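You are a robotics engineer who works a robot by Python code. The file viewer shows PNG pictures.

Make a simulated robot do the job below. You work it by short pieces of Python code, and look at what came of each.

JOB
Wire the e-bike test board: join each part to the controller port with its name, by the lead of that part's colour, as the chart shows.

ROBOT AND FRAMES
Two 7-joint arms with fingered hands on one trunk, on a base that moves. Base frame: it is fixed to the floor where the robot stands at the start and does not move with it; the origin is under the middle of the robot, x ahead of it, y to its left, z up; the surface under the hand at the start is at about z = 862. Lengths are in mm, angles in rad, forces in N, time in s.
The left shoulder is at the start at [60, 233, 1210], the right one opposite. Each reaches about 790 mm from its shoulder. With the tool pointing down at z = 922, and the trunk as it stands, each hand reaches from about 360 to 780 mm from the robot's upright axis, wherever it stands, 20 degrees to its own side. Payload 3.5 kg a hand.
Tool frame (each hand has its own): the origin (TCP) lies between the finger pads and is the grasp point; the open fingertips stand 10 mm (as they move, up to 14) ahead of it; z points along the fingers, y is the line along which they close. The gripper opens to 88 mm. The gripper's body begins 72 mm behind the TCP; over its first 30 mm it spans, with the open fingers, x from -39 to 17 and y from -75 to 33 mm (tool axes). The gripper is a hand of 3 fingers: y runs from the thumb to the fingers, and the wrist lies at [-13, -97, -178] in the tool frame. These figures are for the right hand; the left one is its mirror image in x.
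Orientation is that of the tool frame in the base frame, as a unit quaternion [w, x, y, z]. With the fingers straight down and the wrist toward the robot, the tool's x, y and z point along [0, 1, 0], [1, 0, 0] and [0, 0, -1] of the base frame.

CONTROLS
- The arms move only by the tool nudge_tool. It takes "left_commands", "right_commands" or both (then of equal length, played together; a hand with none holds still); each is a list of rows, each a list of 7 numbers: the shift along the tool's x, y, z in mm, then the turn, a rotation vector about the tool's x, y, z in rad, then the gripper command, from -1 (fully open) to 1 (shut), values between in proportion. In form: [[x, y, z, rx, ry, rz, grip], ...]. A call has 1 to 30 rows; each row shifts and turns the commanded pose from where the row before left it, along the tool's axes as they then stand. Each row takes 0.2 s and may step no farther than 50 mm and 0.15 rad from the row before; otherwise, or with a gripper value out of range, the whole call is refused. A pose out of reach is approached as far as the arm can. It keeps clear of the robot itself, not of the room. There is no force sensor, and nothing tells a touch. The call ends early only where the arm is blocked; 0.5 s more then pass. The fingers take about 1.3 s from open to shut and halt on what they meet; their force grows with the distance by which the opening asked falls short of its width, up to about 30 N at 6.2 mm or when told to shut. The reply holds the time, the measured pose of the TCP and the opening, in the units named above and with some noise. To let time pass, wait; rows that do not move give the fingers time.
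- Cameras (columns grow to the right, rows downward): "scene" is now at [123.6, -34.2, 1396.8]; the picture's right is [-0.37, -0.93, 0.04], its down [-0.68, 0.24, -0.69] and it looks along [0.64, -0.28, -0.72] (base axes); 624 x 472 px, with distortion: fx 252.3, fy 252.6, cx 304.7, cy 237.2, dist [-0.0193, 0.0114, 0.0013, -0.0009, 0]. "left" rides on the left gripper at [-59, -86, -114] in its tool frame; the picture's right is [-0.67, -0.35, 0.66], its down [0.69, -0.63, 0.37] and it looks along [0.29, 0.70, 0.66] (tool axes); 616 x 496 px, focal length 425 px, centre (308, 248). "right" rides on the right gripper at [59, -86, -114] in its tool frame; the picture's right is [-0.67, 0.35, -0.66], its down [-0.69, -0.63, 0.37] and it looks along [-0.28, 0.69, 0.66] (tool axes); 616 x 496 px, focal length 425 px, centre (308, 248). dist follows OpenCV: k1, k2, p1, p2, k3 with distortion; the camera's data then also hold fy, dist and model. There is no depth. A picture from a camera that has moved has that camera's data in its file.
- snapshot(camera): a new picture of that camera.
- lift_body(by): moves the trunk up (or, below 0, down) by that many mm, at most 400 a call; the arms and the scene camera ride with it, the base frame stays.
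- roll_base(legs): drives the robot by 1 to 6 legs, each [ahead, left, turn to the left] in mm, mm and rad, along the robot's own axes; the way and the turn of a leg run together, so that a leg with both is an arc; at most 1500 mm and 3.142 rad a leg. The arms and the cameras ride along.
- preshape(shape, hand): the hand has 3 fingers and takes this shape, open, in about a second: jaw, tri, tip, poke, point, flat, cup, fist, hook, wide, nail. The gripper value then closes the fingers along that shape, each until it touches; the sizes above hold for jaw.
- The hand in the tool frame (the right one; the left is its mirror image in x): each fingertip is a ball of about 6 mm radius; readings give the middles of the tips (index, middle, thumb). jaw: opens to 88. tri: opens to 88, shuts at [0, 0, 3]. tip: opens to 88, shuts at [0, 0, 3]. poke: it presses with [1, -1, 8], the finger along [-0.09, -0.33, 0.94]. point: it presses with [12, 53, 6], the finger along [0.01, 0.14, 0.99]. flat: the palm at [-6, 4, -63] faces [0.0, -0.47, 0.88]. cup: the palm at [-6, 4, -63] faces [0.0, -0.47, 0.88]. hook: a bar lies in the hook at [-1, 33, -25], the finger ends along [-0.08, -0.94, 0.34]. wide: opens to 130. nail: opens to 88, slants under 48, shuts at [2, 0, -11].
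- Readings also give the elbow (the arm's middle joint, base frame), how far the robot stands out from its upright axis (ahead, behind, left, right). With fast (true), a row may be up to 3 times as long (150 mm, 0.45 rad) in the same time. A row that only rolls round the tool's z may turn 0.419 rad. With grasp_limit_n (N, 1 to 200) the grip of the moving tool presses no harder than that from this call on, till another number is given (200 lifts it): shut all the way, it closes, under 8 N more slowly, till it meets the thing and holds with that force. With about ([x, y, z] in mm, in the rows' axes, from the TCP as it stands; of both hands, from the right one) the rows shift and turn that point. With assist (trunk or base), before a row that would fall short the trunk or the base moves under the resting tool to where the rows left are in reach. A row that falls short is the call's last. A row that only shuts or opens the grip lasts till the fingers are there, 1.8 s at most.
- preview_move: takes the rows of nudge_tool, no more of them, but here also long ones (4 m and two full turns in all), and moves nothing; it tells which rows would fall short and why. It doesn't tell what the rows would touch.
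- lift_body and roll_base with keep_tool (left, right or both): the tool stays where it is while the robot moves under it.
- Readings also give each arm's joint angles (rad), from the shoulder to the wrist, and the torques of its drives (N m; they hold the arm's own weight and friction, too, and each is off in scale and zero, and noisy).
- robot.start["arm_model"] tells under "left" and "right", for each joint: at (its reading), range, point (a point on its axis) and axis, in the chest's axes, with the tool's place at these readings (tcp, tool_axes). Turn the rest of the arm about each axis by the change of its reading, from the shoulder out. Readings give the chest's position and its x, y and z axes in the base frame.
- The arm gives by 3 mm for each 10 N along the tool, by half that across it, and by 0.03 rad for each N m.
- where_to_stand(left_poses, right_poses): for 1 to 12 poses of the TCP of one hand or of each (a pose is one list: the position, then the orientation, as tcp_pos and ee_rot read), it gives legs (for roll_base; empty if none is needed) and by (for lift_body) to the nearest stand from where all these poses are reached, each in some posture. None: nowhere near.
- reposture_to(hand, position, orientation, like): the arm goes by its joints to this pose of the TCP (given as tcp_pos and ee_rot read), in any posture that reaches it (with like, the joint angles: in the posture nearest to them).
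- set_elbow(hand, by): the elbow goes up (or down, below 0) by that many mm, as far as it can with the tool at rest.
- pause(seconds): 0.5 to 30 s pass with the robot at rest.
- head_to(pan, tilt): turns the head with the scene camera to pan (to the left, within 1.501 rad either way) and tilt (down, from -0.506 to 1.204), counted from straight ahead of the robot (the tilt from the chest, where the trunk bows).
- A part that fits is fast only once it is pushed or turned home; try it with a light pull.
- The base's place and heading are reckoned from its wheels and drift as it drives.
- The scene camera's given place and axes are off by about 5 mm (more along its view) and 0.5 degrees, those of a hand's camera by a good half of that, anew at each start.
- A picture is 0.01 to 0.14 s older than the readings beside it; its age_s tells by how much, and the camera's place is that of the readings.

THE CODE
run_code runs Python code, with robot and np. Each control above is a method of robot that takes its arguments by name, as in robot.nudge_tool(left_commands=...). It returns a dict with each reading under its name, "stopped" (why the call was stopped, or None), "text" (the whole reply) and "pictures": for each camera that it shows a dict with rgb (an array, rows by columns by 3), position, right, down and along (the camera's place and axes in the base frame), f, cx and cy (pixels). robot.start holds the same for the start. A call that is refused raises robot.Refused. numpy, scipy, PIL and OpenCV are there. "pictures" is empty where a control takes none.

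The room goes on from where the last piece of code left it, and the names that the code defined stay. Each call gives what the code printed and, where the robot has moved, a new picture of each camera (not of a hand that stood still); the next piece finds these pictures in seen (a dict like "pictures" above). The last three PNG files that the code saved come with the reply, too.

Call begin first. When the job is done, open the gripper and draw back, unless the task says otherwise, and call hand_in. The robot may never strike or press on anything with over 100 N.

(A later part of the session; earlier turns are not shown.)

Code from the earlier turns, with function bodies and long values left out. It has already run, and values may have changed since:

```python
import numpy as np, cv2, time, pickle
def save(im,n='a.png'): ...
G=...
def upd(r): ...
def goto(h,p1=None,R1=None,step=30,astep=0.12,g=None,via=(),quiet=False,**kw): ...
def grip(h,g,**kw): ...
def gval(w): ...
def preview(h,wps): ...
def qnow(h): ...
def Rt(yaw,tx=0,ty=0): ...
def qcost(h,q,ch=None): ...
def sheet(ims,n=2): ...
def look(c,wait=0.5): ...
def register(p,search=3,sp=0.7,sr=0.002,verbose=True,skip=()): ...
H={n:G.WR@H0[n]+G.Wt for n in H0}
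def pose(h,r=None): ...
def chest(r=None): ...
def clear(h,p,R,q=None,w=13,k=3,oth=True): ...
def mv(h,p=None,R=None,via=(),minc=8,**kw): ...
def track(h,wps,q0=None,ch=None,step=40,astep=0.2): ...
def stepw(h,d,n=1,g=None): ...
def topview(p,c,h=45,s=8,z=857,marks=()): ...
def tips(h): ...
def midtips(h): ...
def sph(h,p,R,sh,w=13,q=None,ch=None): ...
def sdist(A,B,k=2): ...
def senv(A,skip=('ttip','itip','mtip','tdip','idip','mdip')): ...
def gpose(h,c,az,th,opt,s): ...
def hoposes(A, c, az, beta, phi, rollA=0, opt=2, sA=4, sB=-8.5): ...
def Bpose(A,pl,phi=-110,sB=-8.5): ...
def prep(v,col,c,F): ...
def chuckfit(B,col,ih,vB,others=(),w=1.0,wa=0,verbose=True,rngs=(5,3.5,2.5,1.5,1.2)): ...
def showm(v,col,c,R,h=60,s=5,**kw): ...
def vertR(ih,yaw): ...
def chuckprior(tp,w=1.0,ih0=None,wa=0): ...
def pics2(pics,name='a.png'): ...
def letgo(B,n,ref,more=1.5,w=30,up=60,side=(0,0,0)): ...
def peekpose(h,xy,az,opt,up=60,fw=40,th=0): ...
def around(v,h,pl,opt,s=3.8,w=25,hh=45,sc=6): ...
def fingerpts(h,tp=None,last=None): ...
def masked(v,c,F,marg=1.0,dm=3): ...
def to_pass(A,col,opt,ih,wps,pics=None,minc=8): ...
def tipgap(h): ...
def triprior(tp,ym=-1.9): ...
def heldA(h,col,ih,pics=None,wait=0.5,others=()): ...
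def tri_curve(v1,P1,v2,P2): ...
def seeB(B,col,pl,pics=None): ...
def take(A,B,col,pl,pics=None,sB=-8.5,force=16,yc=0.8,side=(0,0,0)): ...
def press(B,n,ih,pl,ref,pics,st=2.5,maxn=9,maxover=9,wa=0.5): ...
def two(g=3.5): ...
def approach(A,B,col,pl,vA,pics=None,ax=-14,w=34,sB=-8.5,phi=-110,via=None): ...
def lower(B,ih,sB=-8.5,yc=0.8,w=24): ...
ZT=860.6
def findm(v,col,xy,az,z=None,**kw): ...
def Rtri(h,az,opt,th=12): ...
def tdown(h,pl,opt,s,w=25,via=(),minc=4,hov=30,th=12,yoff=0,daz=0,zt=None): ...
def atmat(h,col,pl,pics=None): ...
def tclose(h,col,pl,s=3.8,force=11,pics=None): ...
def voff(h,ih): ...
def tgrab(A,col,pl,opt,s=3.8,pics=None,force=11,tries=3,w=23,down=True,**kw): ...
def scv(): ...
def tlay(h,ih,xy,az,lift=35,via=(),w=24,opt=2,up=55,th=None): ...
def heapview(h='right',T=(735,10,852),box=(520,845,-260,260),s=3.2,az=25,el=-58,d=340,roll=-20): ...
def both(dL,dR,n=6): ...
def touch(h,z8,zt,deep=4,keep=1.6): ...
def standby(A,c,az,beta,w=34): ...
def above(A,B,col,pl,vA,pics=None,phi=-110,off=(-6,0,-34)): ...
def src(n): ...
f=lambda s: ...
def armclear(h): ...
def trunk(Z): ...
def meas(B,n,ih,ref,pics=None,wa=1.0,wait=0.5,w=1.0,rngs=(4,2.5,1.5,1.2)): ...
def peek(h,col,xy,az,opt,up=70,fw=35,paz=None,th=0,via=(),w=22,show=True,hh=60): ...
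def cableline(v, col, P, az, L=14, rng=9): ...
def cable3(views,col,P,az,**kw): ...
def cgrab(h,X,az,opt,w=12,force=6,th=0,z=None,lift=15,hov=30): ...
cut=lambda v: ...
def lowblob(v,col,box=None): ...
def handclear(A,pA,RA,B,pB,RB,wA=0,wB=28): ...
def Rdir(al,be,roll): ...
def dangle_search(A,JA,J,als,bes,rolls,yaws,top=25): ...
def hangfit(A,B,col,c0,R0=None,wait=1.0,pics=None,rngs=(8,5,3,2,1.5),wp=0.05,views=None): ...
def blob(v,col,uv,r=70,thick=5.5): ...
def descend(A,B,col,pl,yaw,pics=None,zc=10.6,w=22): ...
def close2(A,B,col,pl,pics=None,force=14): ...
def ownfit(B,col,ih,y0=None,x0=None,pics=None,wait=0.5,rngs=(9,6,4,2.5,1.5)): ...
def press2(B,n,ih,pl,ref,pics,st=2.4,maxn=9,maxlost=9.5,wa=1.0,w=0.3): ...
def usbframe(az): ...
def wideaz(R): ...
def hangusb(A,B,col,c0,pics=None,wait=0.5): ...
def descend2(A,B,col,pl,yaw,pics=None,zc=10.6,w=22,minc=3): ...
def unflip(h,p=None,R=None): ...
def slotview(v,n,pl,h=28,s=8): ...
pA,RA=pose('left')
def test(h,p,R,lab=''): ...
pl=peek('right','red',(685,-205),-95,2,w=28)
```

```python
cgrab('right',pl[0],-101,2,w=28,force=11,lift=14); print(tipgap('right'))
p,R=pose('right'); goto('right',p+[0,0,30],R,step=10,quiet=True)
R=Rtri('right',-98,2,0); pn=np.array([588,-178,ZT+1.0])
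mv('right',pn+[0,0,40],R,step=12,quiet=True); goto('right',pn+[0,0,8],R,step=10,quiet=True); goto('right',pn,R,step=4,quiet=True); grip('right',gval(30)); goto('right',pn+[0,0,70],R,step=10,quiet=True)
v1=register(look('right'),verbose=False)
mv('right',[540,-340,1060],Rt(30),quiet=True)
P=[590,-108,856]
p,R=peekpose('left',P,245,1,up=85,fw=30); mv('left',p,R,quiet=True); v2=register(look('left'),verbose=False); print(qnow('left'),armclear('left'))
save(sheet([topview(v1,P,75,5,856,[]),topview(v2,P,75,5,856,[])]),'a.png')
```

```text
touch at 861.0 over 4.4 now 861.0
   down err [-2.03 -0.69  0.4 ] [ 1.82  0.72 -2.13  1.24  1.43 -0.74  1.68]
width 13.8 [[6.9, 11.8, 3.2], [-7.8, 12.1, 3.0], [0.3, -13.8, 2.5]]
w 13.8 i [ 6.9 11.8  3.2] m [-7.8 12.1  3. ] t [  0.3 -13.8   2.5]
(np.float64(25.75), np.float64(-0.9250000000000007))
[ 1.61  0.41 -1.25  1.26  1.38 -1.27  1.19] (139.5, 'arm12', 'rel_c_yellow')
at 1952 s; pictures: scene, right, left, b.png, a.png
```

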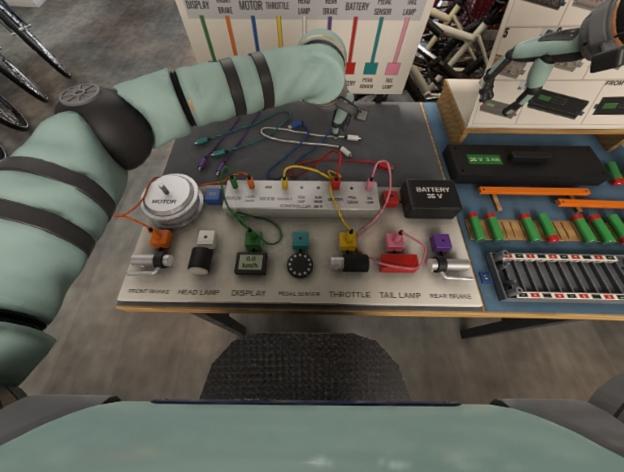

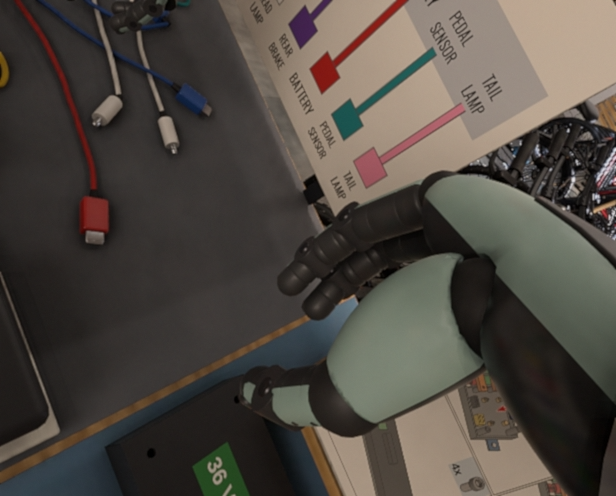

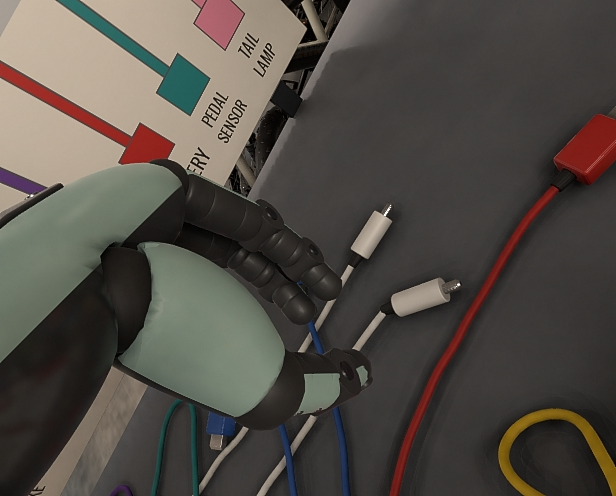

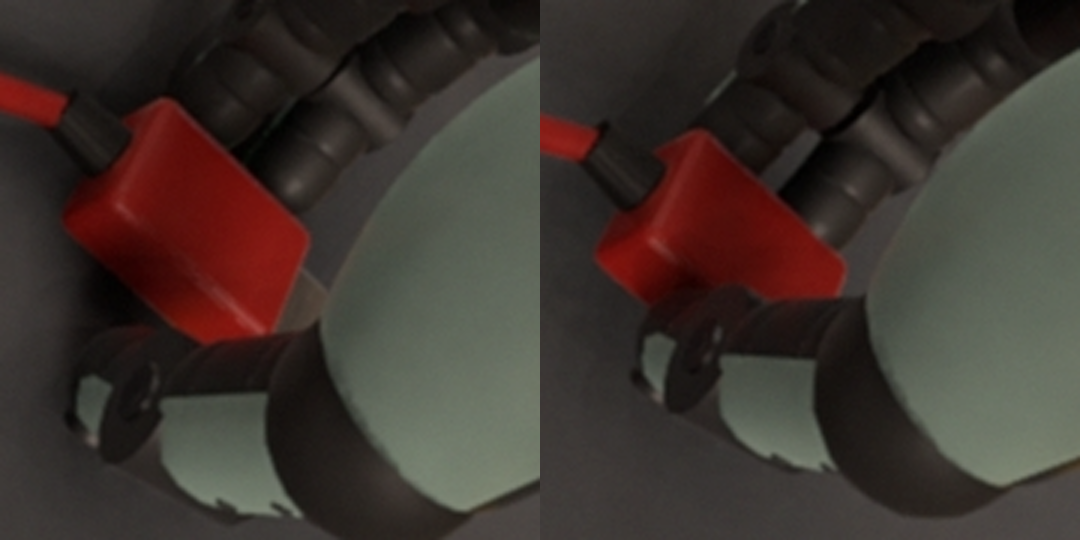

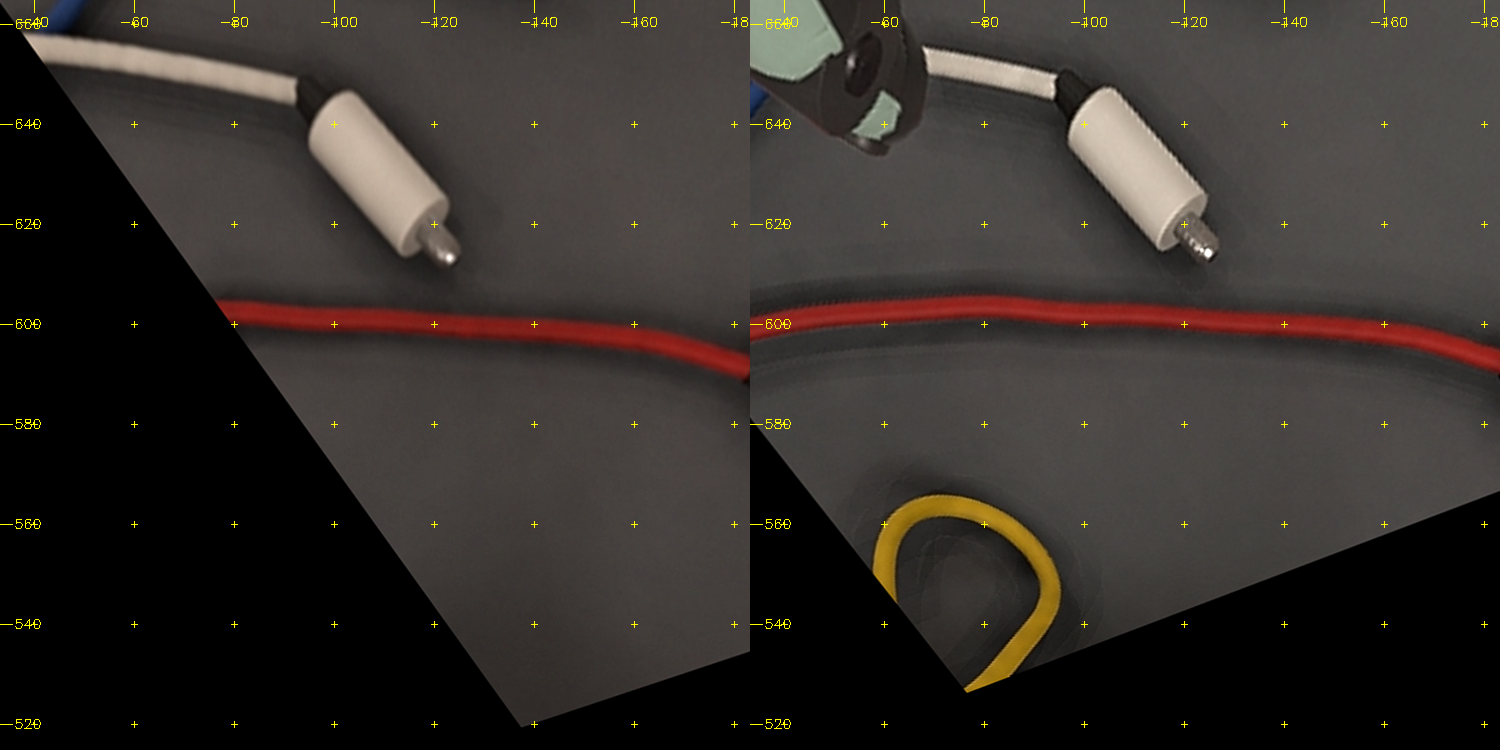

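```python
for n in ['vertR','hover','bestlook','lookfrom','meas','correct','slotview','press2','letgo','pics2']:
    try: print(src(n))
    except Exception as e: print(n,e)
v=look('left',0); save(v['rgb'],'a.png'); save(topview(register(v,verbose=False),[600,-140],85,5,855,[]),'b.png')
```

```text
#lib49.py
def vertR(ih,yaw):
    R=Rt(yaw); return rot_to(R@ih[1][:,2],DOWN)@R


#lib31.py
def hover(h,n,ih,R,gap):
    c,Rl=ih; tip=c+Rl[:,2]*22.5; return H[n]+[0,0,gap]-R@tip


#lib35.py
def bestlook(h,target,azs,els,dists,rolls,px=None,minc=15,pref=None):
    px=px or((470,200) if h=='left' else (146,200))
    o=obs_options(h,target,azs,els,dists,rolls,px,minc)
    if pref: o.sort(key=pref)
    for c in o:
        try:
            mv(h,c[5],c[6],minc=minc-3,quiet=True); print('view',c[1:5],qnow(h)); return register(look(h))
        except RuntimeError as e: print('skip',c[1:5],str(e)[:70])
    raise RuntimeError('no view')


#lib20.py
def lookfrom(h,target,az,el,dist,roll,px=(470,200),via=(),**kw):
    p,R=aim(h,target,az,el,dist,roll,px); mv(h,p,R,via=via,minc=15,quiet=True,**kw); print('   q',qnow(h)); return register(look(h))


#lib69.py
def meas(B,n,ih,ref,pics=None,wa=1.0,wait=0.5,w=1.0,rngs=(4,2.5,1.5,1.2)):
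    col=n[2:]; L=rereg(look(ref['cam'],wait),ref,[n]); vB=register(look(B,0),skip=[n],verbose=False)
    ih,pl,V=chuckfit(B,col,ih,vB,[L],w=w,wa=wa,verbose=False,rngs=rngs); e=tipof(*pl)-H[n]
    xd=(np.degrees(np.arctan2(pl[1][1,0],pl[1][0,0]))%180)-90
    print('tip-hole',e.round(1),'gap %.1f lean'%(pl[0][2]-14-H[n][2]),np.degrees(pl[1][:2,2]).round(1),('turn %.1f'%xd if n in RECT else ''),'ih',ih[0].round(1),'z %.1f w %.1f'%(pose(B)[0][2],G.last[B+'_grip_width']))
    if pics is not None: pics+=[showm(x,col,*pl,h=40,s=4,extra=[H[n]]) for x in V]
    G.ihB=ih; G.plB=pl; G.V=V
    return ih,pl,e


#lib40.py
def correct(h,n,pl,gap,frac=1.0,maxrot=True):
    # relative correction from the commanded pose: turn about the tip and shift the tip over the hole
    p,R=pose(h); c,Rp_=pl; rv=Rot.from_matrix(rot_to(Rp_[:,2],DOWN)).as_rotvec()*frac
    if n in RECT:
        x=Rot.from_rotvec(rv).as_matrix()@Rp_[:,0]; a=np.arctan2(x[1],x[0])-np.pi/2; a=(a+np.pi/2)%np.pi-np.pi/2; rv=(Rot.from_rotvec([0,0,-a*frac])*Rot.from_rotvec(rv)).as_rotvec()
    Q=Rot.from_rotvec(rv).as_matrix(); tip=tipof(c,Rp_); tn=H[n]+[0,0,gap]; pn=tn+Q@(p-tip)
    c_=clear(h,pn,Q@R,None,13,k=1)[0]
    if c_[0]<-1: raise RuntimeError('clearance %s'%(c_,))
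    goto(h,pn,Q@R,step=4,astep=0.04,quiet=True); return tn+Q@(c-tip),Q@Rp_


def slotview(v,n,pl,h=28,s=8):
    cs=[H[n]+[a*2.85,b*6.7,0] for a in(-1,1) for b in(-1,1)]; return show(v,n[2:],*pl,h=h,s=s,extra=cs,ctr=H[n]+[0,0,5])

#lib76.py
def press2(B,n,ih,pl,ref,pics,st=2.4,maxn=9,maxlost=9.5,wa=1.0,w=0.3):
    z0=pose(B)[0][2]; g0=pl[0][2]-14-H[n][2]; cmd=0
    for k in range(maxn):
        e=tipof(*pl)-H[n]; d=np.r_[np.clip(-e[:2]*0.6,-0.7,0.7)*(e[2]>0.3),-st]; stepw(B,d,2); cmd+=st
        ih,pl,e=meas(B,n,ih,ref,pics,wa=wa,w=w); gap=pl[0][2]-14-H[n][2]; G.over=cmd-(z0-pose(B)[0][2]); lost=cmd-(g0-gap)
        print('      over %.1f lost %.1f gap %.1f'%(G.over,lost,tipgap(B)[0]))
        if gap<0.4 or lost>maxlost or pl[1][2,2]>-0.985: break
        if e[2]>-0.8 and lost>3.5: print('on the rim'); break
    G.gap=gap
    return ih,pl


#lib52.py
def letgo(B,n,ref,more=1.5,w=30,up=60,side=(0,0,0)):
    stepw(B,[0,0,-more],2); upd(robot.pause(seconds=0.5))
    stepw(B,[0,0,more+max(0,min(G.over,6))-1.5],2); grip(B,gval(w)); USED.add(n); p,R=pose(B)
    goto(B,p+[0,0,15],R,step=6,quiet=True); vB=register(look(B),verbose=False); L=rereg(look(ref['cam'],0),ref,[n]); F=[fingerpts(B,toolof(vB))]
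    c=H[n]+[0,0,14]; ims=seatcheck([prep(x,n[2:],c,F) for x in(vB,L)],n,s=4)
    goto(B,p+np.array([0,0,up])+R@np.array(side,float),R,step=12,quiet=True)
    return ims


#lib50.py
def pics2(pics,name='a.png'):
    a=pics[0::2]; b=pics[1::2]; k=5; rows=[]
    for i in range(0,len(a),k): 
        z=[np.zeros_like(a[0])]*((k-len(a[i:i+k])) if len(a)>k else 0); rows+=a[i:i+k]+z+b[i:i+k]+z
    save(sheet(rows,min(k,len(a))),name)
at 1952 s; pictures: a.png, b.png
```

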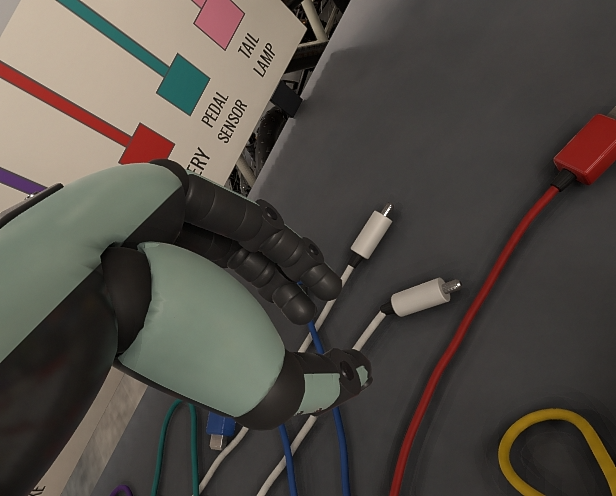

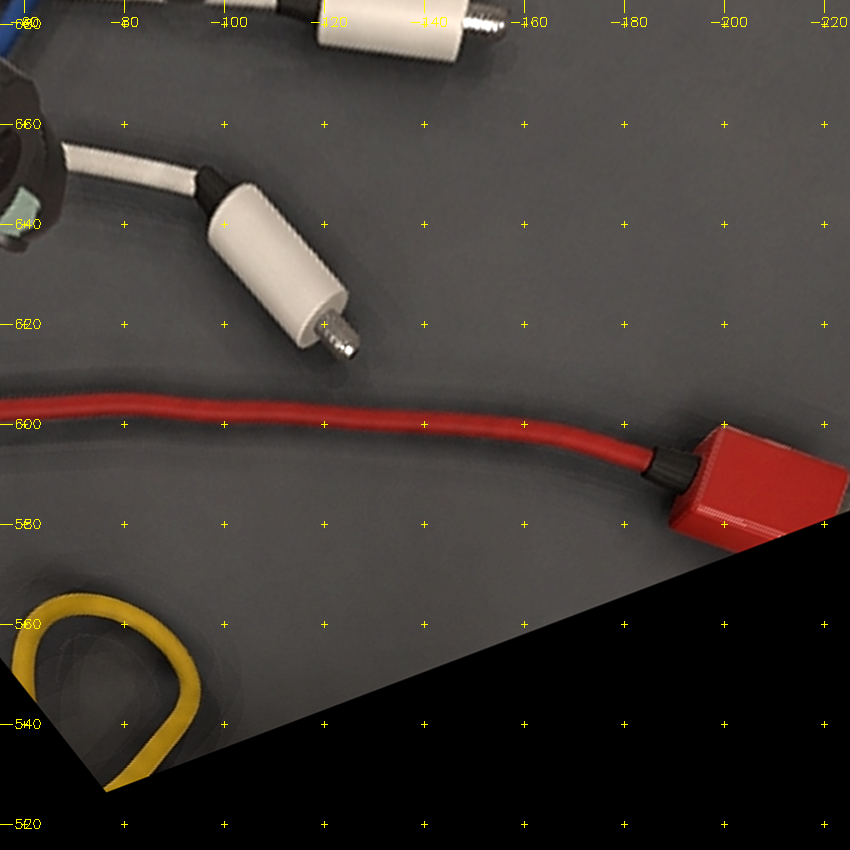

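```python
X,d=cable3([register(v,verbose=False)],'red',[600,-140,855],266) if False else (None,None)
for az in (250,258,266):
    for th in (0,-6,-10):
        R=Rtri('left',az,1,th); p=np.array([600.3,-140,0.])-R@[0,-0.5,2.8]; p[2]=ZT
        print(az,th,preview('left',[(p+[0,0,30],R),(p,R)])['text'][:80], R[:,2].round(2)); 
print(chest()[0],armclear('left'))
```

```text
250 0 every row is in reach
left fingertips at the last pose, as now bent (base frame) [ 0.02 -0.01 -1.  ]
250 -6 every row is in reach
left fingertips at the last pose, as now bent (base frame) [ 0.08  0.08 -0.99]
250 -10 every row is in reach
left fingertips at the last pose, as now bent (base frame) [ 0.12  0.14 -0.98]
258 0 every row is in reach
left fingertips at the last pose, as now bent (base frame) [ 0.03 -0.01 -1.  ]
258 -6 every row is in reach
left fingertips at the last pose, as now bent (base frame) [ 0.07  0.09 -0.99]
258 -10 every row is in reach
left fingertips at the last pose, as now bent (base frame) [ 0.1   0.16 -0.98]
266 0 every row is in reach
left fingertips at the last pose, as now bent (base frame) [ 0.03 -0.   -1.  ]
266 -6 every row is in reach
left fingertips at the last pose, as now bent (base frame) [ 0.06  0.1  -0.99]
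266 -10 every row is in reach
left fingertips at the last pose, as now bent (base frame) [ 0.08  0.17 -0.98]
[  16.48  -13.41 1139.4 ] (139.5, 'arm12', 'rel_c_yellow')
at 1952 s; pictures: scene
```

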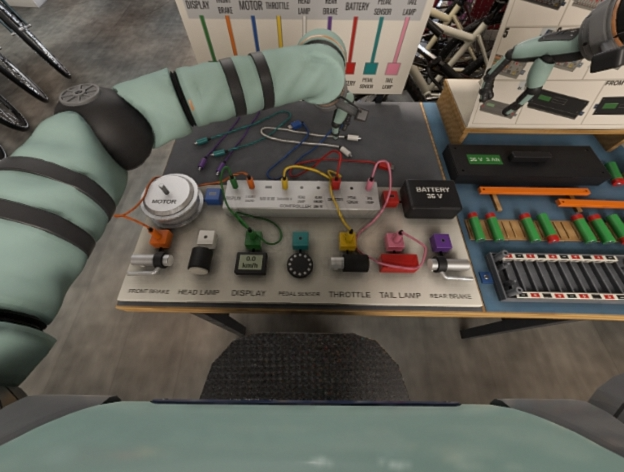

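```python
cgrab('left',[600.3,-140,855],264,1,w=12,force=6,th=-3)
```

```text
touch at 861.2 over 4.6 now 860.0
   down err [ 1.67 -0.33 -0.6 ] [ 1.61  0.03 -1.4   0.85  1.18 -1.33  1.6 ]
width 0.2 [[-7.3, -1.5, 2.1], [7.3, 0.1, 5.4], [1.1, -4.4, 3.9]]
w 0.2 i [-6.5  1.3  3.1] m [7.5 0.7 3.1] t [-0.5 -1.8  3. ]
at 1964 s; pictures: scene, left, b.png
```

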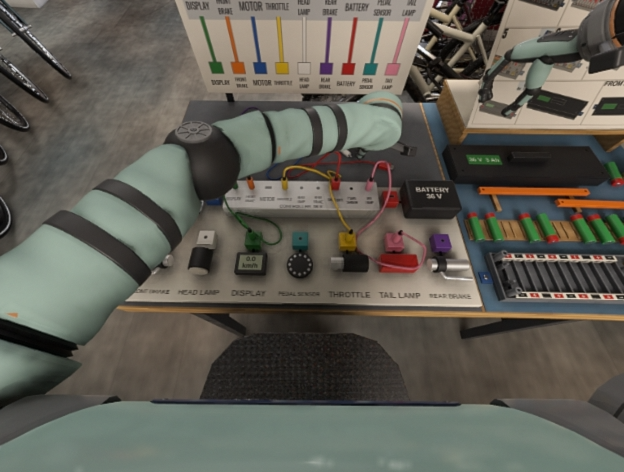

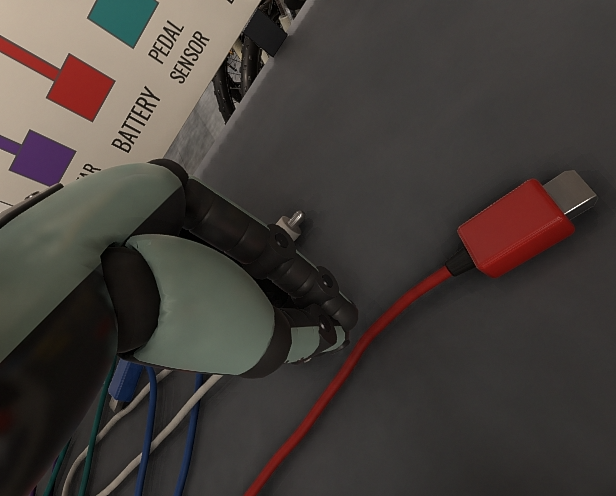

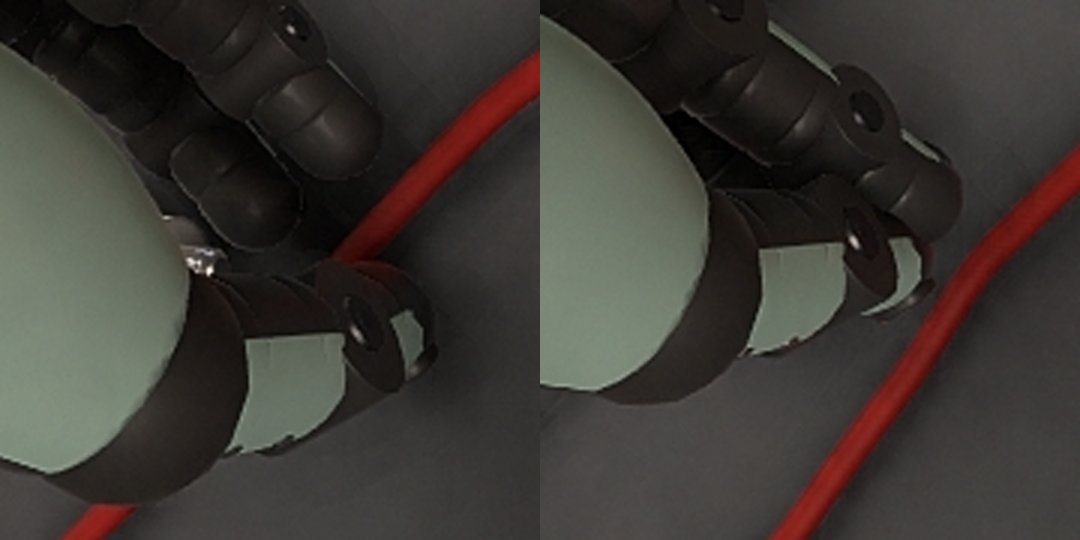

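```python
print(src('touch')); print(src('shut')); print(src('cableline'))
v1=register(v,verbose=False); v2=register(G.v0,verbose=False); v3=register(look('left',0),verbose=False)
print(pose('left')[0])
save(sheet([topview(x,[598,-150],45,5,854,[]) for x in (v1,v2,v3)],3),'a.png')
```

```text
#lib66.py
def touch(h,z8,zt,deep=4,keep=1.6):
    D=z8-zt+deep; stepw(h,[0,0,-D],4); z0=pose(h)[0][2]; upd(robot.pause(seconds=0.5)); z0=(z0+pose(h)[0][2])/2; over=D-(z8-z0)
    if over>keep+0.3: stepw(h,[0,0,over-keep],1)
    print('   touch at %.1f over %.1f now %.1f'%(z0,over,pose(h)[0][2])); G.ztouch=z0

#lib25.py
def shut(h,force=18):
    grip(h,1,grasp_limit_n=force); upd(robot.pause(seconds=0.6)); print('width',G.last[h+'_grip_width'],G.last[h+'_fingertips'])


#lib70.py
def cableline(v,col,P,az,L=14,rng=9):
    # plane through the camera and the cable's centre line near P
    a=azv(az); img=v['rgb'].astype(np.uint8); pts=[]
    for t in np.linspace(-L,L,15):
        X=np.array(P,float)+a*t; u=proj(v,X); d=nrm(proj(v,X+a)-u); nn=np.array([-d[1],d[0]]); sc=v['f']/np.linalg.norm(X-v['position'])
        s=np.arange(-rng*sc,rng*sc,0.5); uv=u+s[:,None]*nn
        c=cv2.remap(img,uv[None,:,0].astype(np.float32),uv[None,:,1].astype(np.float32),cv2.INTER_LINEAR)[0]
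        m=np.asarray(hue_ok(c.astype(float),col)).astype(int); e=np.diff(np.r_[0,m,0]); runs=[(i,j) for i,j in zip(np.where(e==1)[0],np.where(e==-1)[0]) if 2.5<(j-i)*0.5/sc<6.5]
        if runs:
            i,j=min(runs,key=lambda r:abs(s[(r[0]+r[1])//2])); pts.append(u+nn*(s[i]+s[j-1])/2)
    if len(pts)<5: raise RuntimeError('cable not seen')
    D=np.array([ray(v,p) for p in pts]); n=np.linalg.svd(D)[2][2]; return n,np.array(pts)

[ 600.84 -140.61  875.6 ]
at 1966 s; pictures: a.png
```

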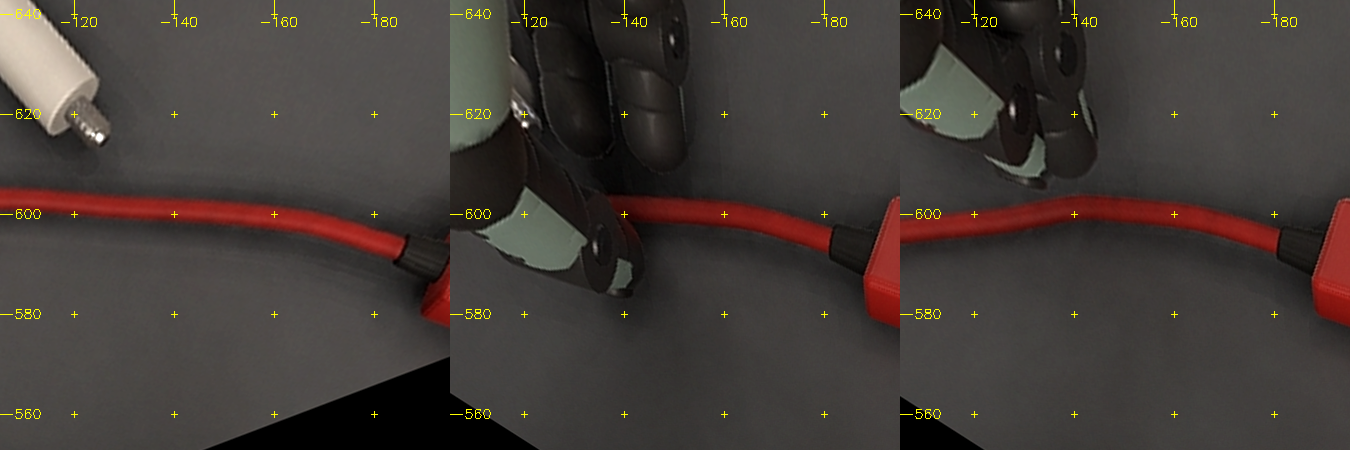

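```python
cgrab('left',[600.3,-146,855],266,1,w=12,force=4,th=0)
```

```text
touch at 861.6 over 5.0 now 861.6
   down err [-0.32  0.32  1.  ] [ 1.59  0.02 -1.36  0.84  1.17 -1.31  1.63]
width 0.1 [[-8.8, 0.8, 3.1], [7.2, 2.6, 5.0], [-0.2, -4.8, 3.7]]
w 0.1 i [-7.   1.1  2.4] m [6.9 1.7 2.9] t [ 0.3 -2.2  3.8]
at 1979 s; pictures: scene, left, b.png
```

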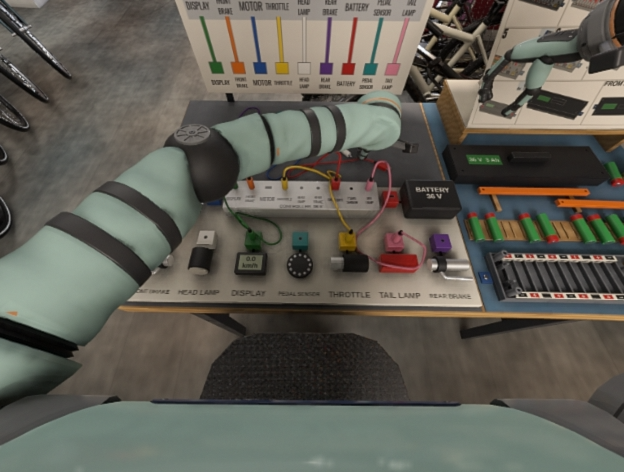

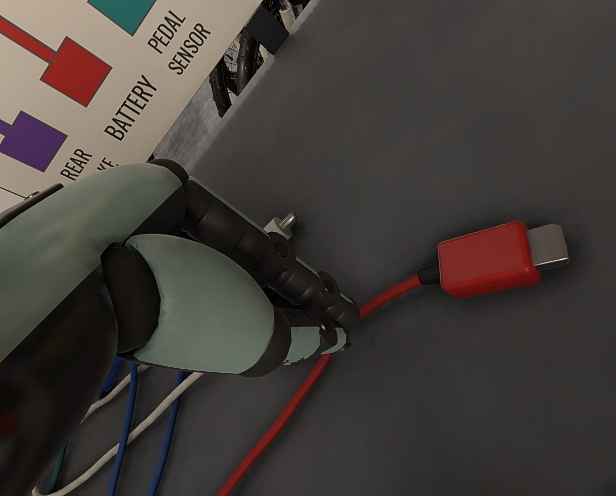

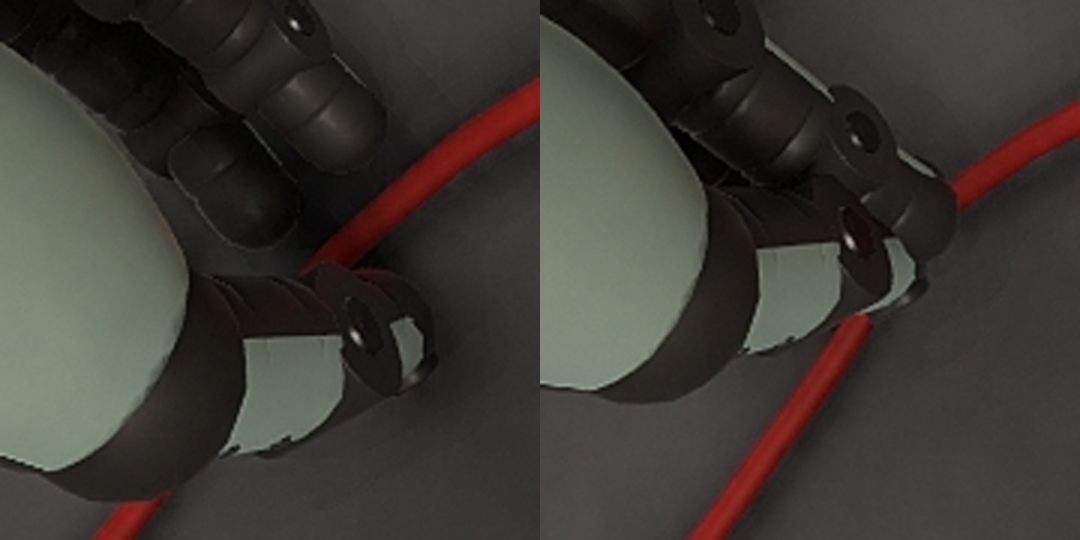

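```python
stepw('left',[0,0,15],3); v=look('left'); print(tips('left'),tipgap('left'))
```

```text
w 0.1 i [-6.3  1.5  3.2] m [7.4 1.1 3. ] t [ 0.1 -2.4  2.5] (np.float64(3.7), np.float64(-0.5499999999999999))
at 1984 s; pictures: scene, left
```

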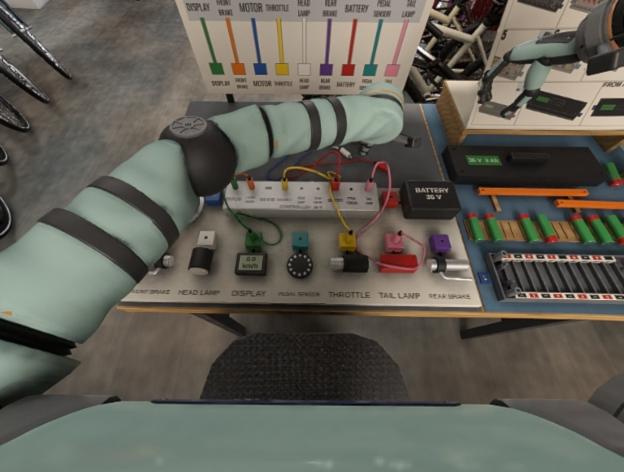

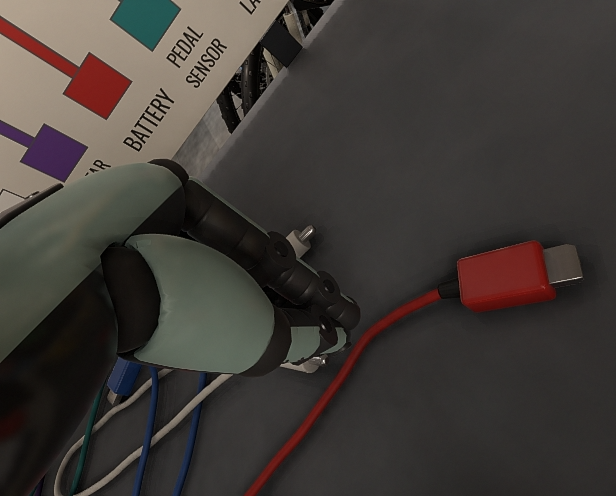

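```python
for w in (12,6,3,1.5,0.5):
    grip('left',gval(w)); upd(robot.pause(seconds=0.5)); print(w,round(gval(w),3),tips('left'),tipgap('left'))
grip('left',gval(12))
v=register(look('left'),verbose=False); save(topview(v,[598,-160],60,7,854,[]),'a.png'); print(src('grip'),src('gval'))
```

```text
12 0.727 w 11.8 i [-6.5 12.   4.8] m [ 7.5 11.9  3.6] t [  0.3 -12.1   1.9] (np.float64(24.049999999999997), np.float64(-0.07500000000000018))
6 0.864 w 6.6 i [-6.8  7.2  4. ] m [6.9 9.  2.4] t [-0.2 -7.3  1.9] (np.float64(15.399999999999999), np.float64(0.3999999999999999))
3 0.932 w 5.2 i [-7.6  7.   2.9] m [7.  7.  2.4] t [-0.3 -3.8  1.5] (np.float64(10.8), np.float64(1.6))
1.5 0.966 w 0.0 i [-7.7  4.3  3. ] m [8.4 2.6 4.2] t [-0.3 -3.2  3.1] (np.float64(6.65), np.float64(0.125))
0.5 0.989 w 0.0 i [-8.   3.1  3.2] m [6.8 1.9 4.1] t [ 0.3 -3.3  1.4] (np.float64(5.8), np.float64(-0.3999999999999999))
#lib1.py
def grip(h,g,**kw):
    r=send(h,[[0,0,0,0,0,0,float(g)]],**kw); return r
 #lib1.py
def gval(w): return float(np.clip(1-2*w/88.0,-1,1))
at 2000 s; pictures: scene, left, a.png
```

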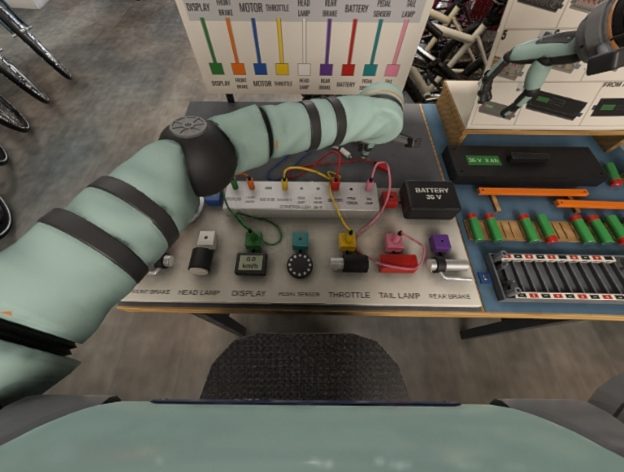

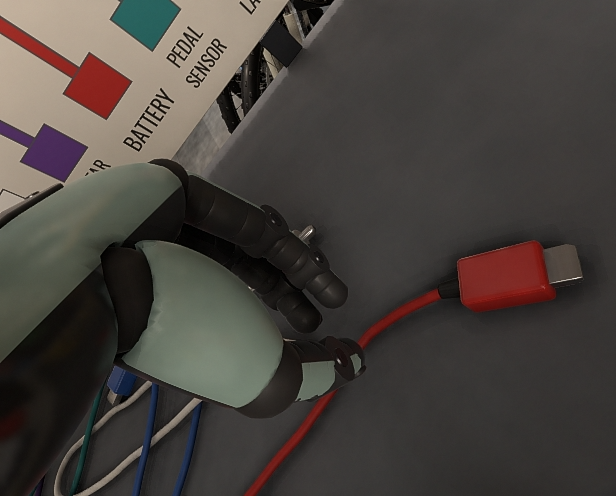

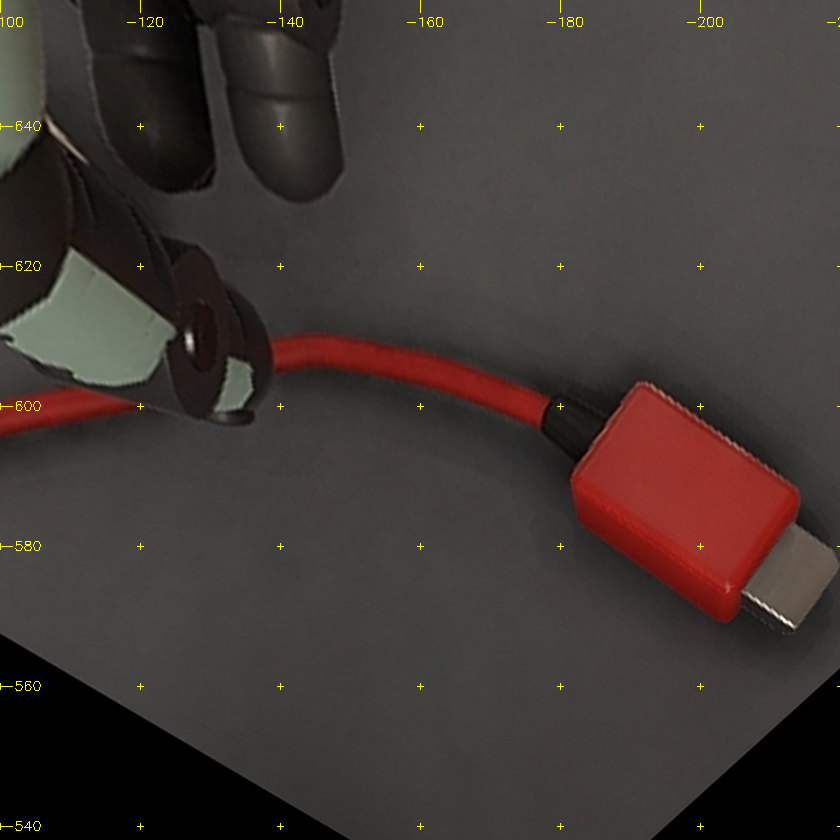

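```python
p,R=peekpose('left',(590,-140),215,1,up=70,fw=30)
try:
    mv('left',p,R,quiet=True)
except Exception as e: print(e)
v2=register(look('left'),verbose=False)
for y in (-128,-140,-155,-168):
    try: cable3([v,v2],'red',[604,y,854],266,L=8)
    except Exception as e: print(y,e)
save(sheet([topview(x,[598,-160],60,5,854,[]) for x in (v,v2)],2),'a.png'); print(v['position'],v2['position'])
```

```text
-128 cable not seen
cable [ 607.8 -140.3  853.2] dir [ 0.19 -0.97 -0.15] az -79 angle 12
cable [ 607.3 -155.2  852.2] dir [-0.31 -0.93  0.21] az -109 angle 3
cable [ 601.9 -167.9  855.5] dir [-0.54 -0.66  0.53] az -129 angle 1
[ 509.91 -196.45  997.89] [ 521.14  -87.74 1039.18]
at 2002 s; pictures: scene, left, a.png
```

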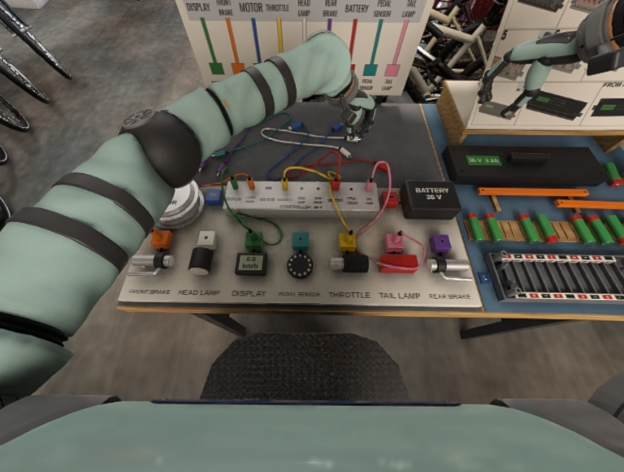

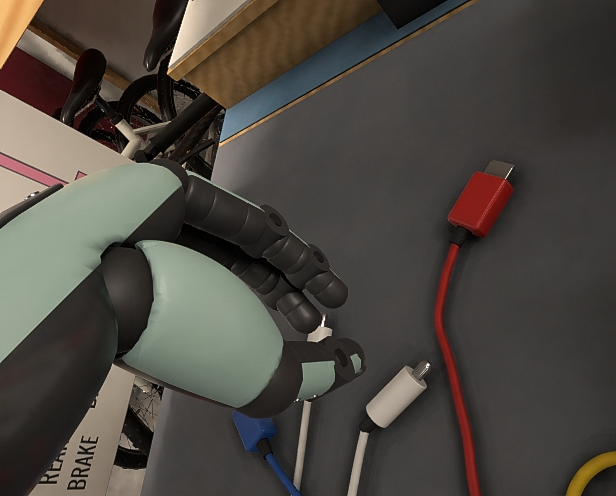

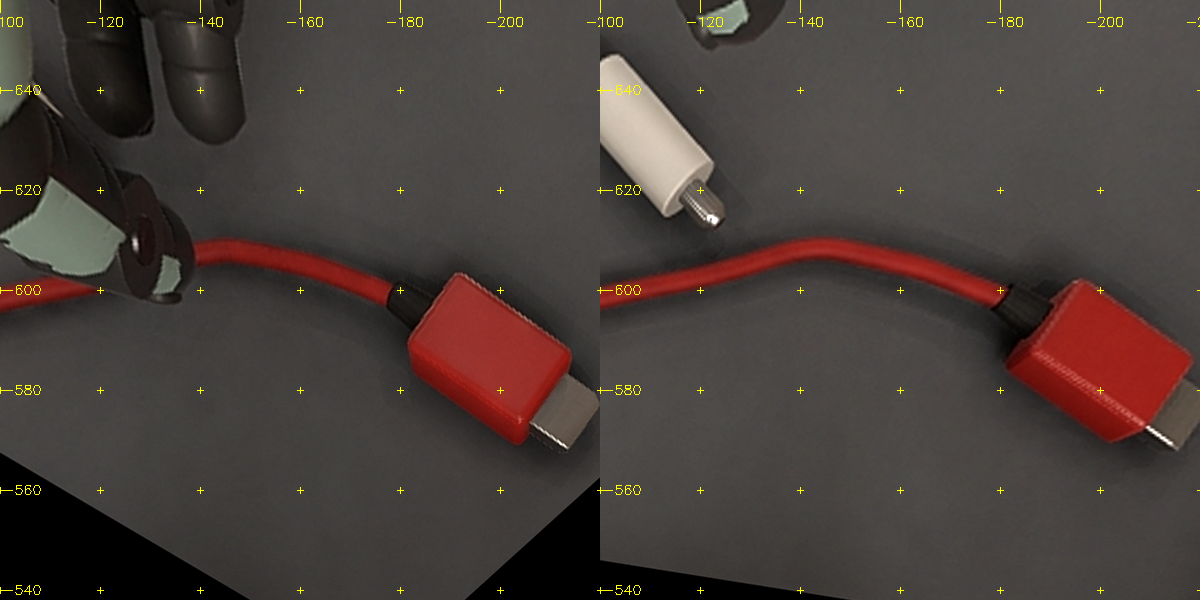

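```python
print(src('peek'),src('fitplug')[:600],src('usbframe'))
for thR,thL,azR in ((-20,20,266),(-25,25,266),(-30,25,266),(-30,30,266),(-25,25,240),(-25,25,290)):
    RR=Rtri('right',azR,2,thR); RL=Rtri('left',266,1,thL); J=np.array([590,-180,905.])
    pR=J-RR[:,0]*22; pL=J+[3,50,-5]
    print(thR,thL,azR,handclear('left',pL,RL,'right',pR,RR,wA=14,wB=20)); test('right',pR,RR); test('left',pL,RL)
```

```text
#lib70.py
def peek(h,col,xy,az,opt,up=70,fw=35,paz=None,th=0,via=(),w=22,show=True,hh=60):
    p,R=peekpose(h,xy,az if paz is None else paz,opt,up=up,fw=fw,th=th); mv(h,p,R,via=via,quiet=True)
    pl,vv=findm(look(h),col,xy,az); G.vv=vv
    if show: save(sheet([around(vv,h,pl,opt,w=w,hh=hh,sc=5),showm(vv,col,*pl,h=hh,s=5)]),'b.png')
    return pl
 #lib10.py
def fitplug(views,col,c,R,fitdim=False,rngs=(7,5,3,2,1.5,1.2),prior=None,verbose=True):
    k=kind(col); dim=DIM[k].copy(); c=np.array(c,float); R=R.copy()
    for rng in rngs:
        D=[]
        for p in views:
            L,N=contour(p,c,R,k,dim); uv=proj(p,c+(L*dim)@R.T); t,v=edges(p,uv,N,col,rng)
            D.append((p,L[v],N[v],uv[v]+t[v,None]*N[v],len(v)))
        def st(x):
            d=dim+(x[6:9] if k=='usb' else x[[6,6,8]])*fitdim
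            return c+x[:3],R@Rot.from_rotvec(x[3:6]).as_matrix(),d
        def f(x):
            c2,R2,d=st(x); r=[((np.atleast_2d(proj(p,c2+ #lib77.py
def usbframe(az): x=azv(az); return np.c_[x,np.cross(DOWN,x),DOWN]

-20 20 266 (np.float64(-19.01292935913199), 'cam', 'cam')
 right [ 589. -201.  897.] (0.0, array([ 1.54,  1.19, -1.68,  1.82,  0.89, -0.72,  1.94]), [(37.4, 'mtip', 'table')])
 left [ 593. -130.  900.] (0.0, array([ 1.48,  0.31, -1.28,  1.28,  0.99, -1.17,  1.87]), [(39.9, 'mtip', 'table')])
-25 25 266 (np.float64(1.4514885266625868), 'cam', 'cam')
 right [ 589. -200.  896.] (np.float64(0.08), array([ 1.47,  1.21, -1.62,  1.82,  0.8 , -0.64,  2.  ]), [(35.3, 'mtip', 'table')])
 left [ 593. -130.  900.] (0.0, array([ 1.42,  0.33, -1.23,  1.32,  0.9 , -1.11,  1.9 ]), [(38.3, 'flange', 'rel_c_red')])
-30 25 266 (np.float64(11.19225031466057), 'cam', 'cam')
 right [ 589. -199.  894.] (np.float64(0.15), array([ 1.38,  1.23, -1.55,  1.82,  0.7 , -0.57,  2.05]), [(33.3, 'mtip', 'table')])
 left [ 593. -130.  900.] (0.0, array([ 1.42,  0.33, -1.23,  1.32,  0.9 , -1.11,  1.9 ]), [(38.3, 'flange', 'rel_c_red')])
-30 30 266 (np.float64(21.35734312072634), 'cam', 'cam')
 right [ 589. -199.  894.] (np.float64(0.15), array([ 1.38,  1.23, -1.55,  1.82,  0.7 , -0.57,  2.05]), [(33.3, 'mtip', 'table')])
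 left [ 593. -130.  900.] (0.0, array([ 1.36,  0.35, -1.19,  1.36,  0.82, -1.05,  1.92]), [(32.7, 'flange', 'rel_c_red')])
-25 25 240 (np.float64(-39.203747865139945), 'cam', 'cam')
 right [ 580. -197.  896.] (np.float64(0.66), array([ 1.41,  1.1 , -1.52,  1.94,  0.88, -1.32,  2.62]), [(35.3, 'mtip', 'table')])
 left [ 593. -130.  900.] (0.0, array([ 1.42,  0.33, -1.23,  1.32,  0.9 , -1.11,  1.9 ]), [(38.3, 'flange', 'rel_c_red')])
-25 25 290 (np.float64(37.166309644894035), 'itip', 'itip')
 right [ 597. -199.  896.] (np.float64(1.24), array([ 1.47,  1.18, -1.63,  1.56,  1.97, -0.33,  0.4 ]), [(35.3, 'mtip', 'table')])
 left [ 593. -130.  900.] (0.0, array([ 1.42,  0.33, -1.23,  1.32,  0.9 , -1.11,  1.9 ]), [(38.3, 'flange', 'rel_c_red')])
at 2002 s; pictures: none, as the robot has not moved
```

```python
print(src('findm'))
mv('left',[570,20,1010],Rtri('left',266,1,30),quiet=True)
for az in (236,245,255):
    R=Rtri('right',az,2,0); test('right',[587,-197,861],R,az)
pl=peek('right','red',(587,-197),236,2,paz=255,w=28)
print(pl[0],pl[1].round(2))
```

```text
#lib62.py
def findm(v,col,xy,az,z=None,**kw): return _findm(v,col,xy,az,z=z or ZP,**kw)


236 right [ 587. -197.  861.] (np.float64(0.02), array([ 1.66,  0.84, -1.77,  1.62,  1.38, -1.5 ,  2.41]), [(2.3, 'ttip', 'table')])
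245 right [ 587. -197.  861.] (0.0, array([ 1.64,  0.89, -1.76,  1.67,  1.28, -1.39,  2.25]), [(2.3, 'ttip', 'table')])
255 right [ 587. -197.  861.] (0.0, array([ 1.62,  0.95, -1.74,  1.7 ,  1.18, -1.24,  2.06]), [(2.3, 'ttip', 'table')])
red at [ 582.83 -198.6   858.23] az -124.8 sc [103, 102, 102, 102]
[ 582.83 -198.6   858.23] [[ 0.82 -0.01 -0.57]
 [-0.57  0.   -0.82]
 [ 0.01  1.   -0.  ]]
at 2007 s; pictures: scene, right, left, b.png
```

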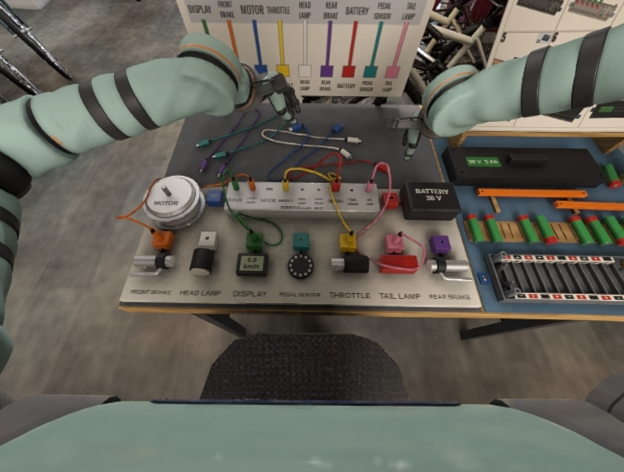

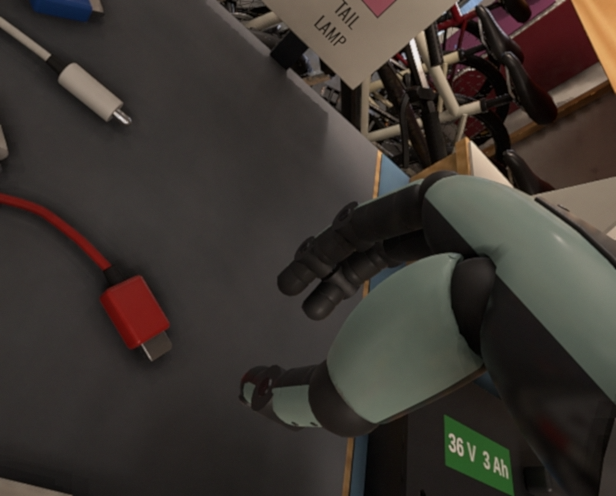

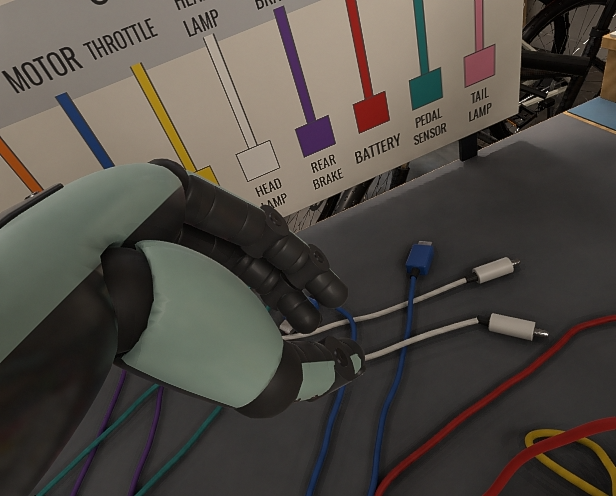

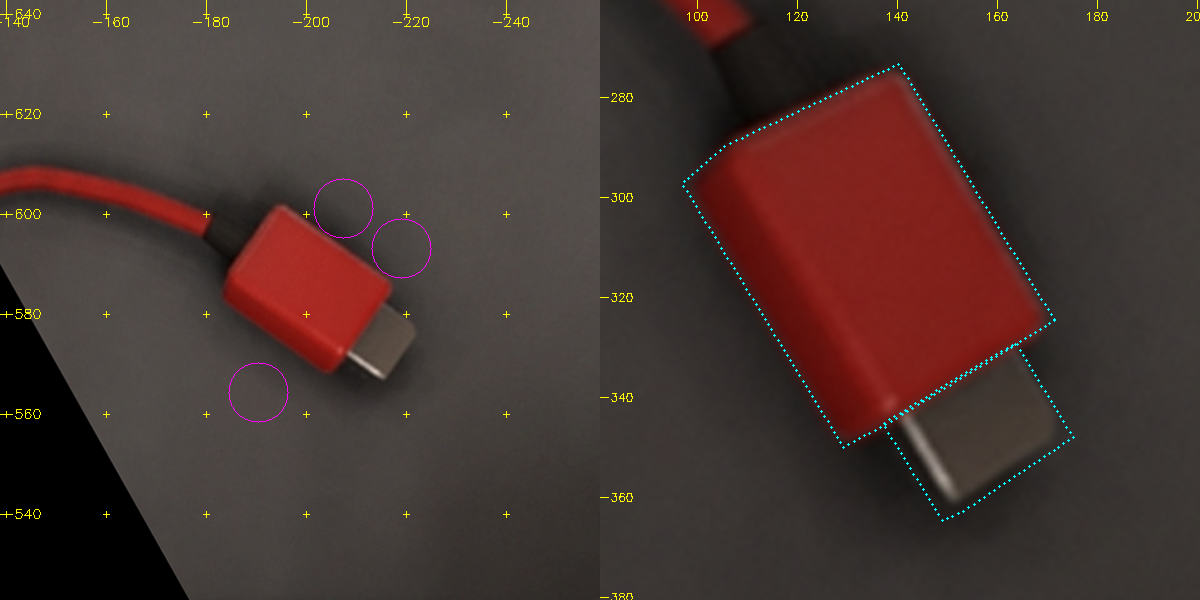

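```python
cgrab('right',pl[0],235.2,2,w=28,force=11,lift=20)
```

```text
touch at 860.8 over 4.1 now 860.4
   down err [ 0.23  0.38 -0.2 ] [ 1.91  0.74 -2.16  1.63  1.44 -1.2   2.49]
width 12.1 [[6.6, 7.3, 2.4], [-8.1, 9.3, 2.7], [-1.3, -16.9, 1.8]]
w 11.6 i [8.1 7.9 2.6] m [-7.7 10.1  3.1] t [ -1.3 -16.9   1.8]
at 2016 s; pictures: scene, right, b.png
```

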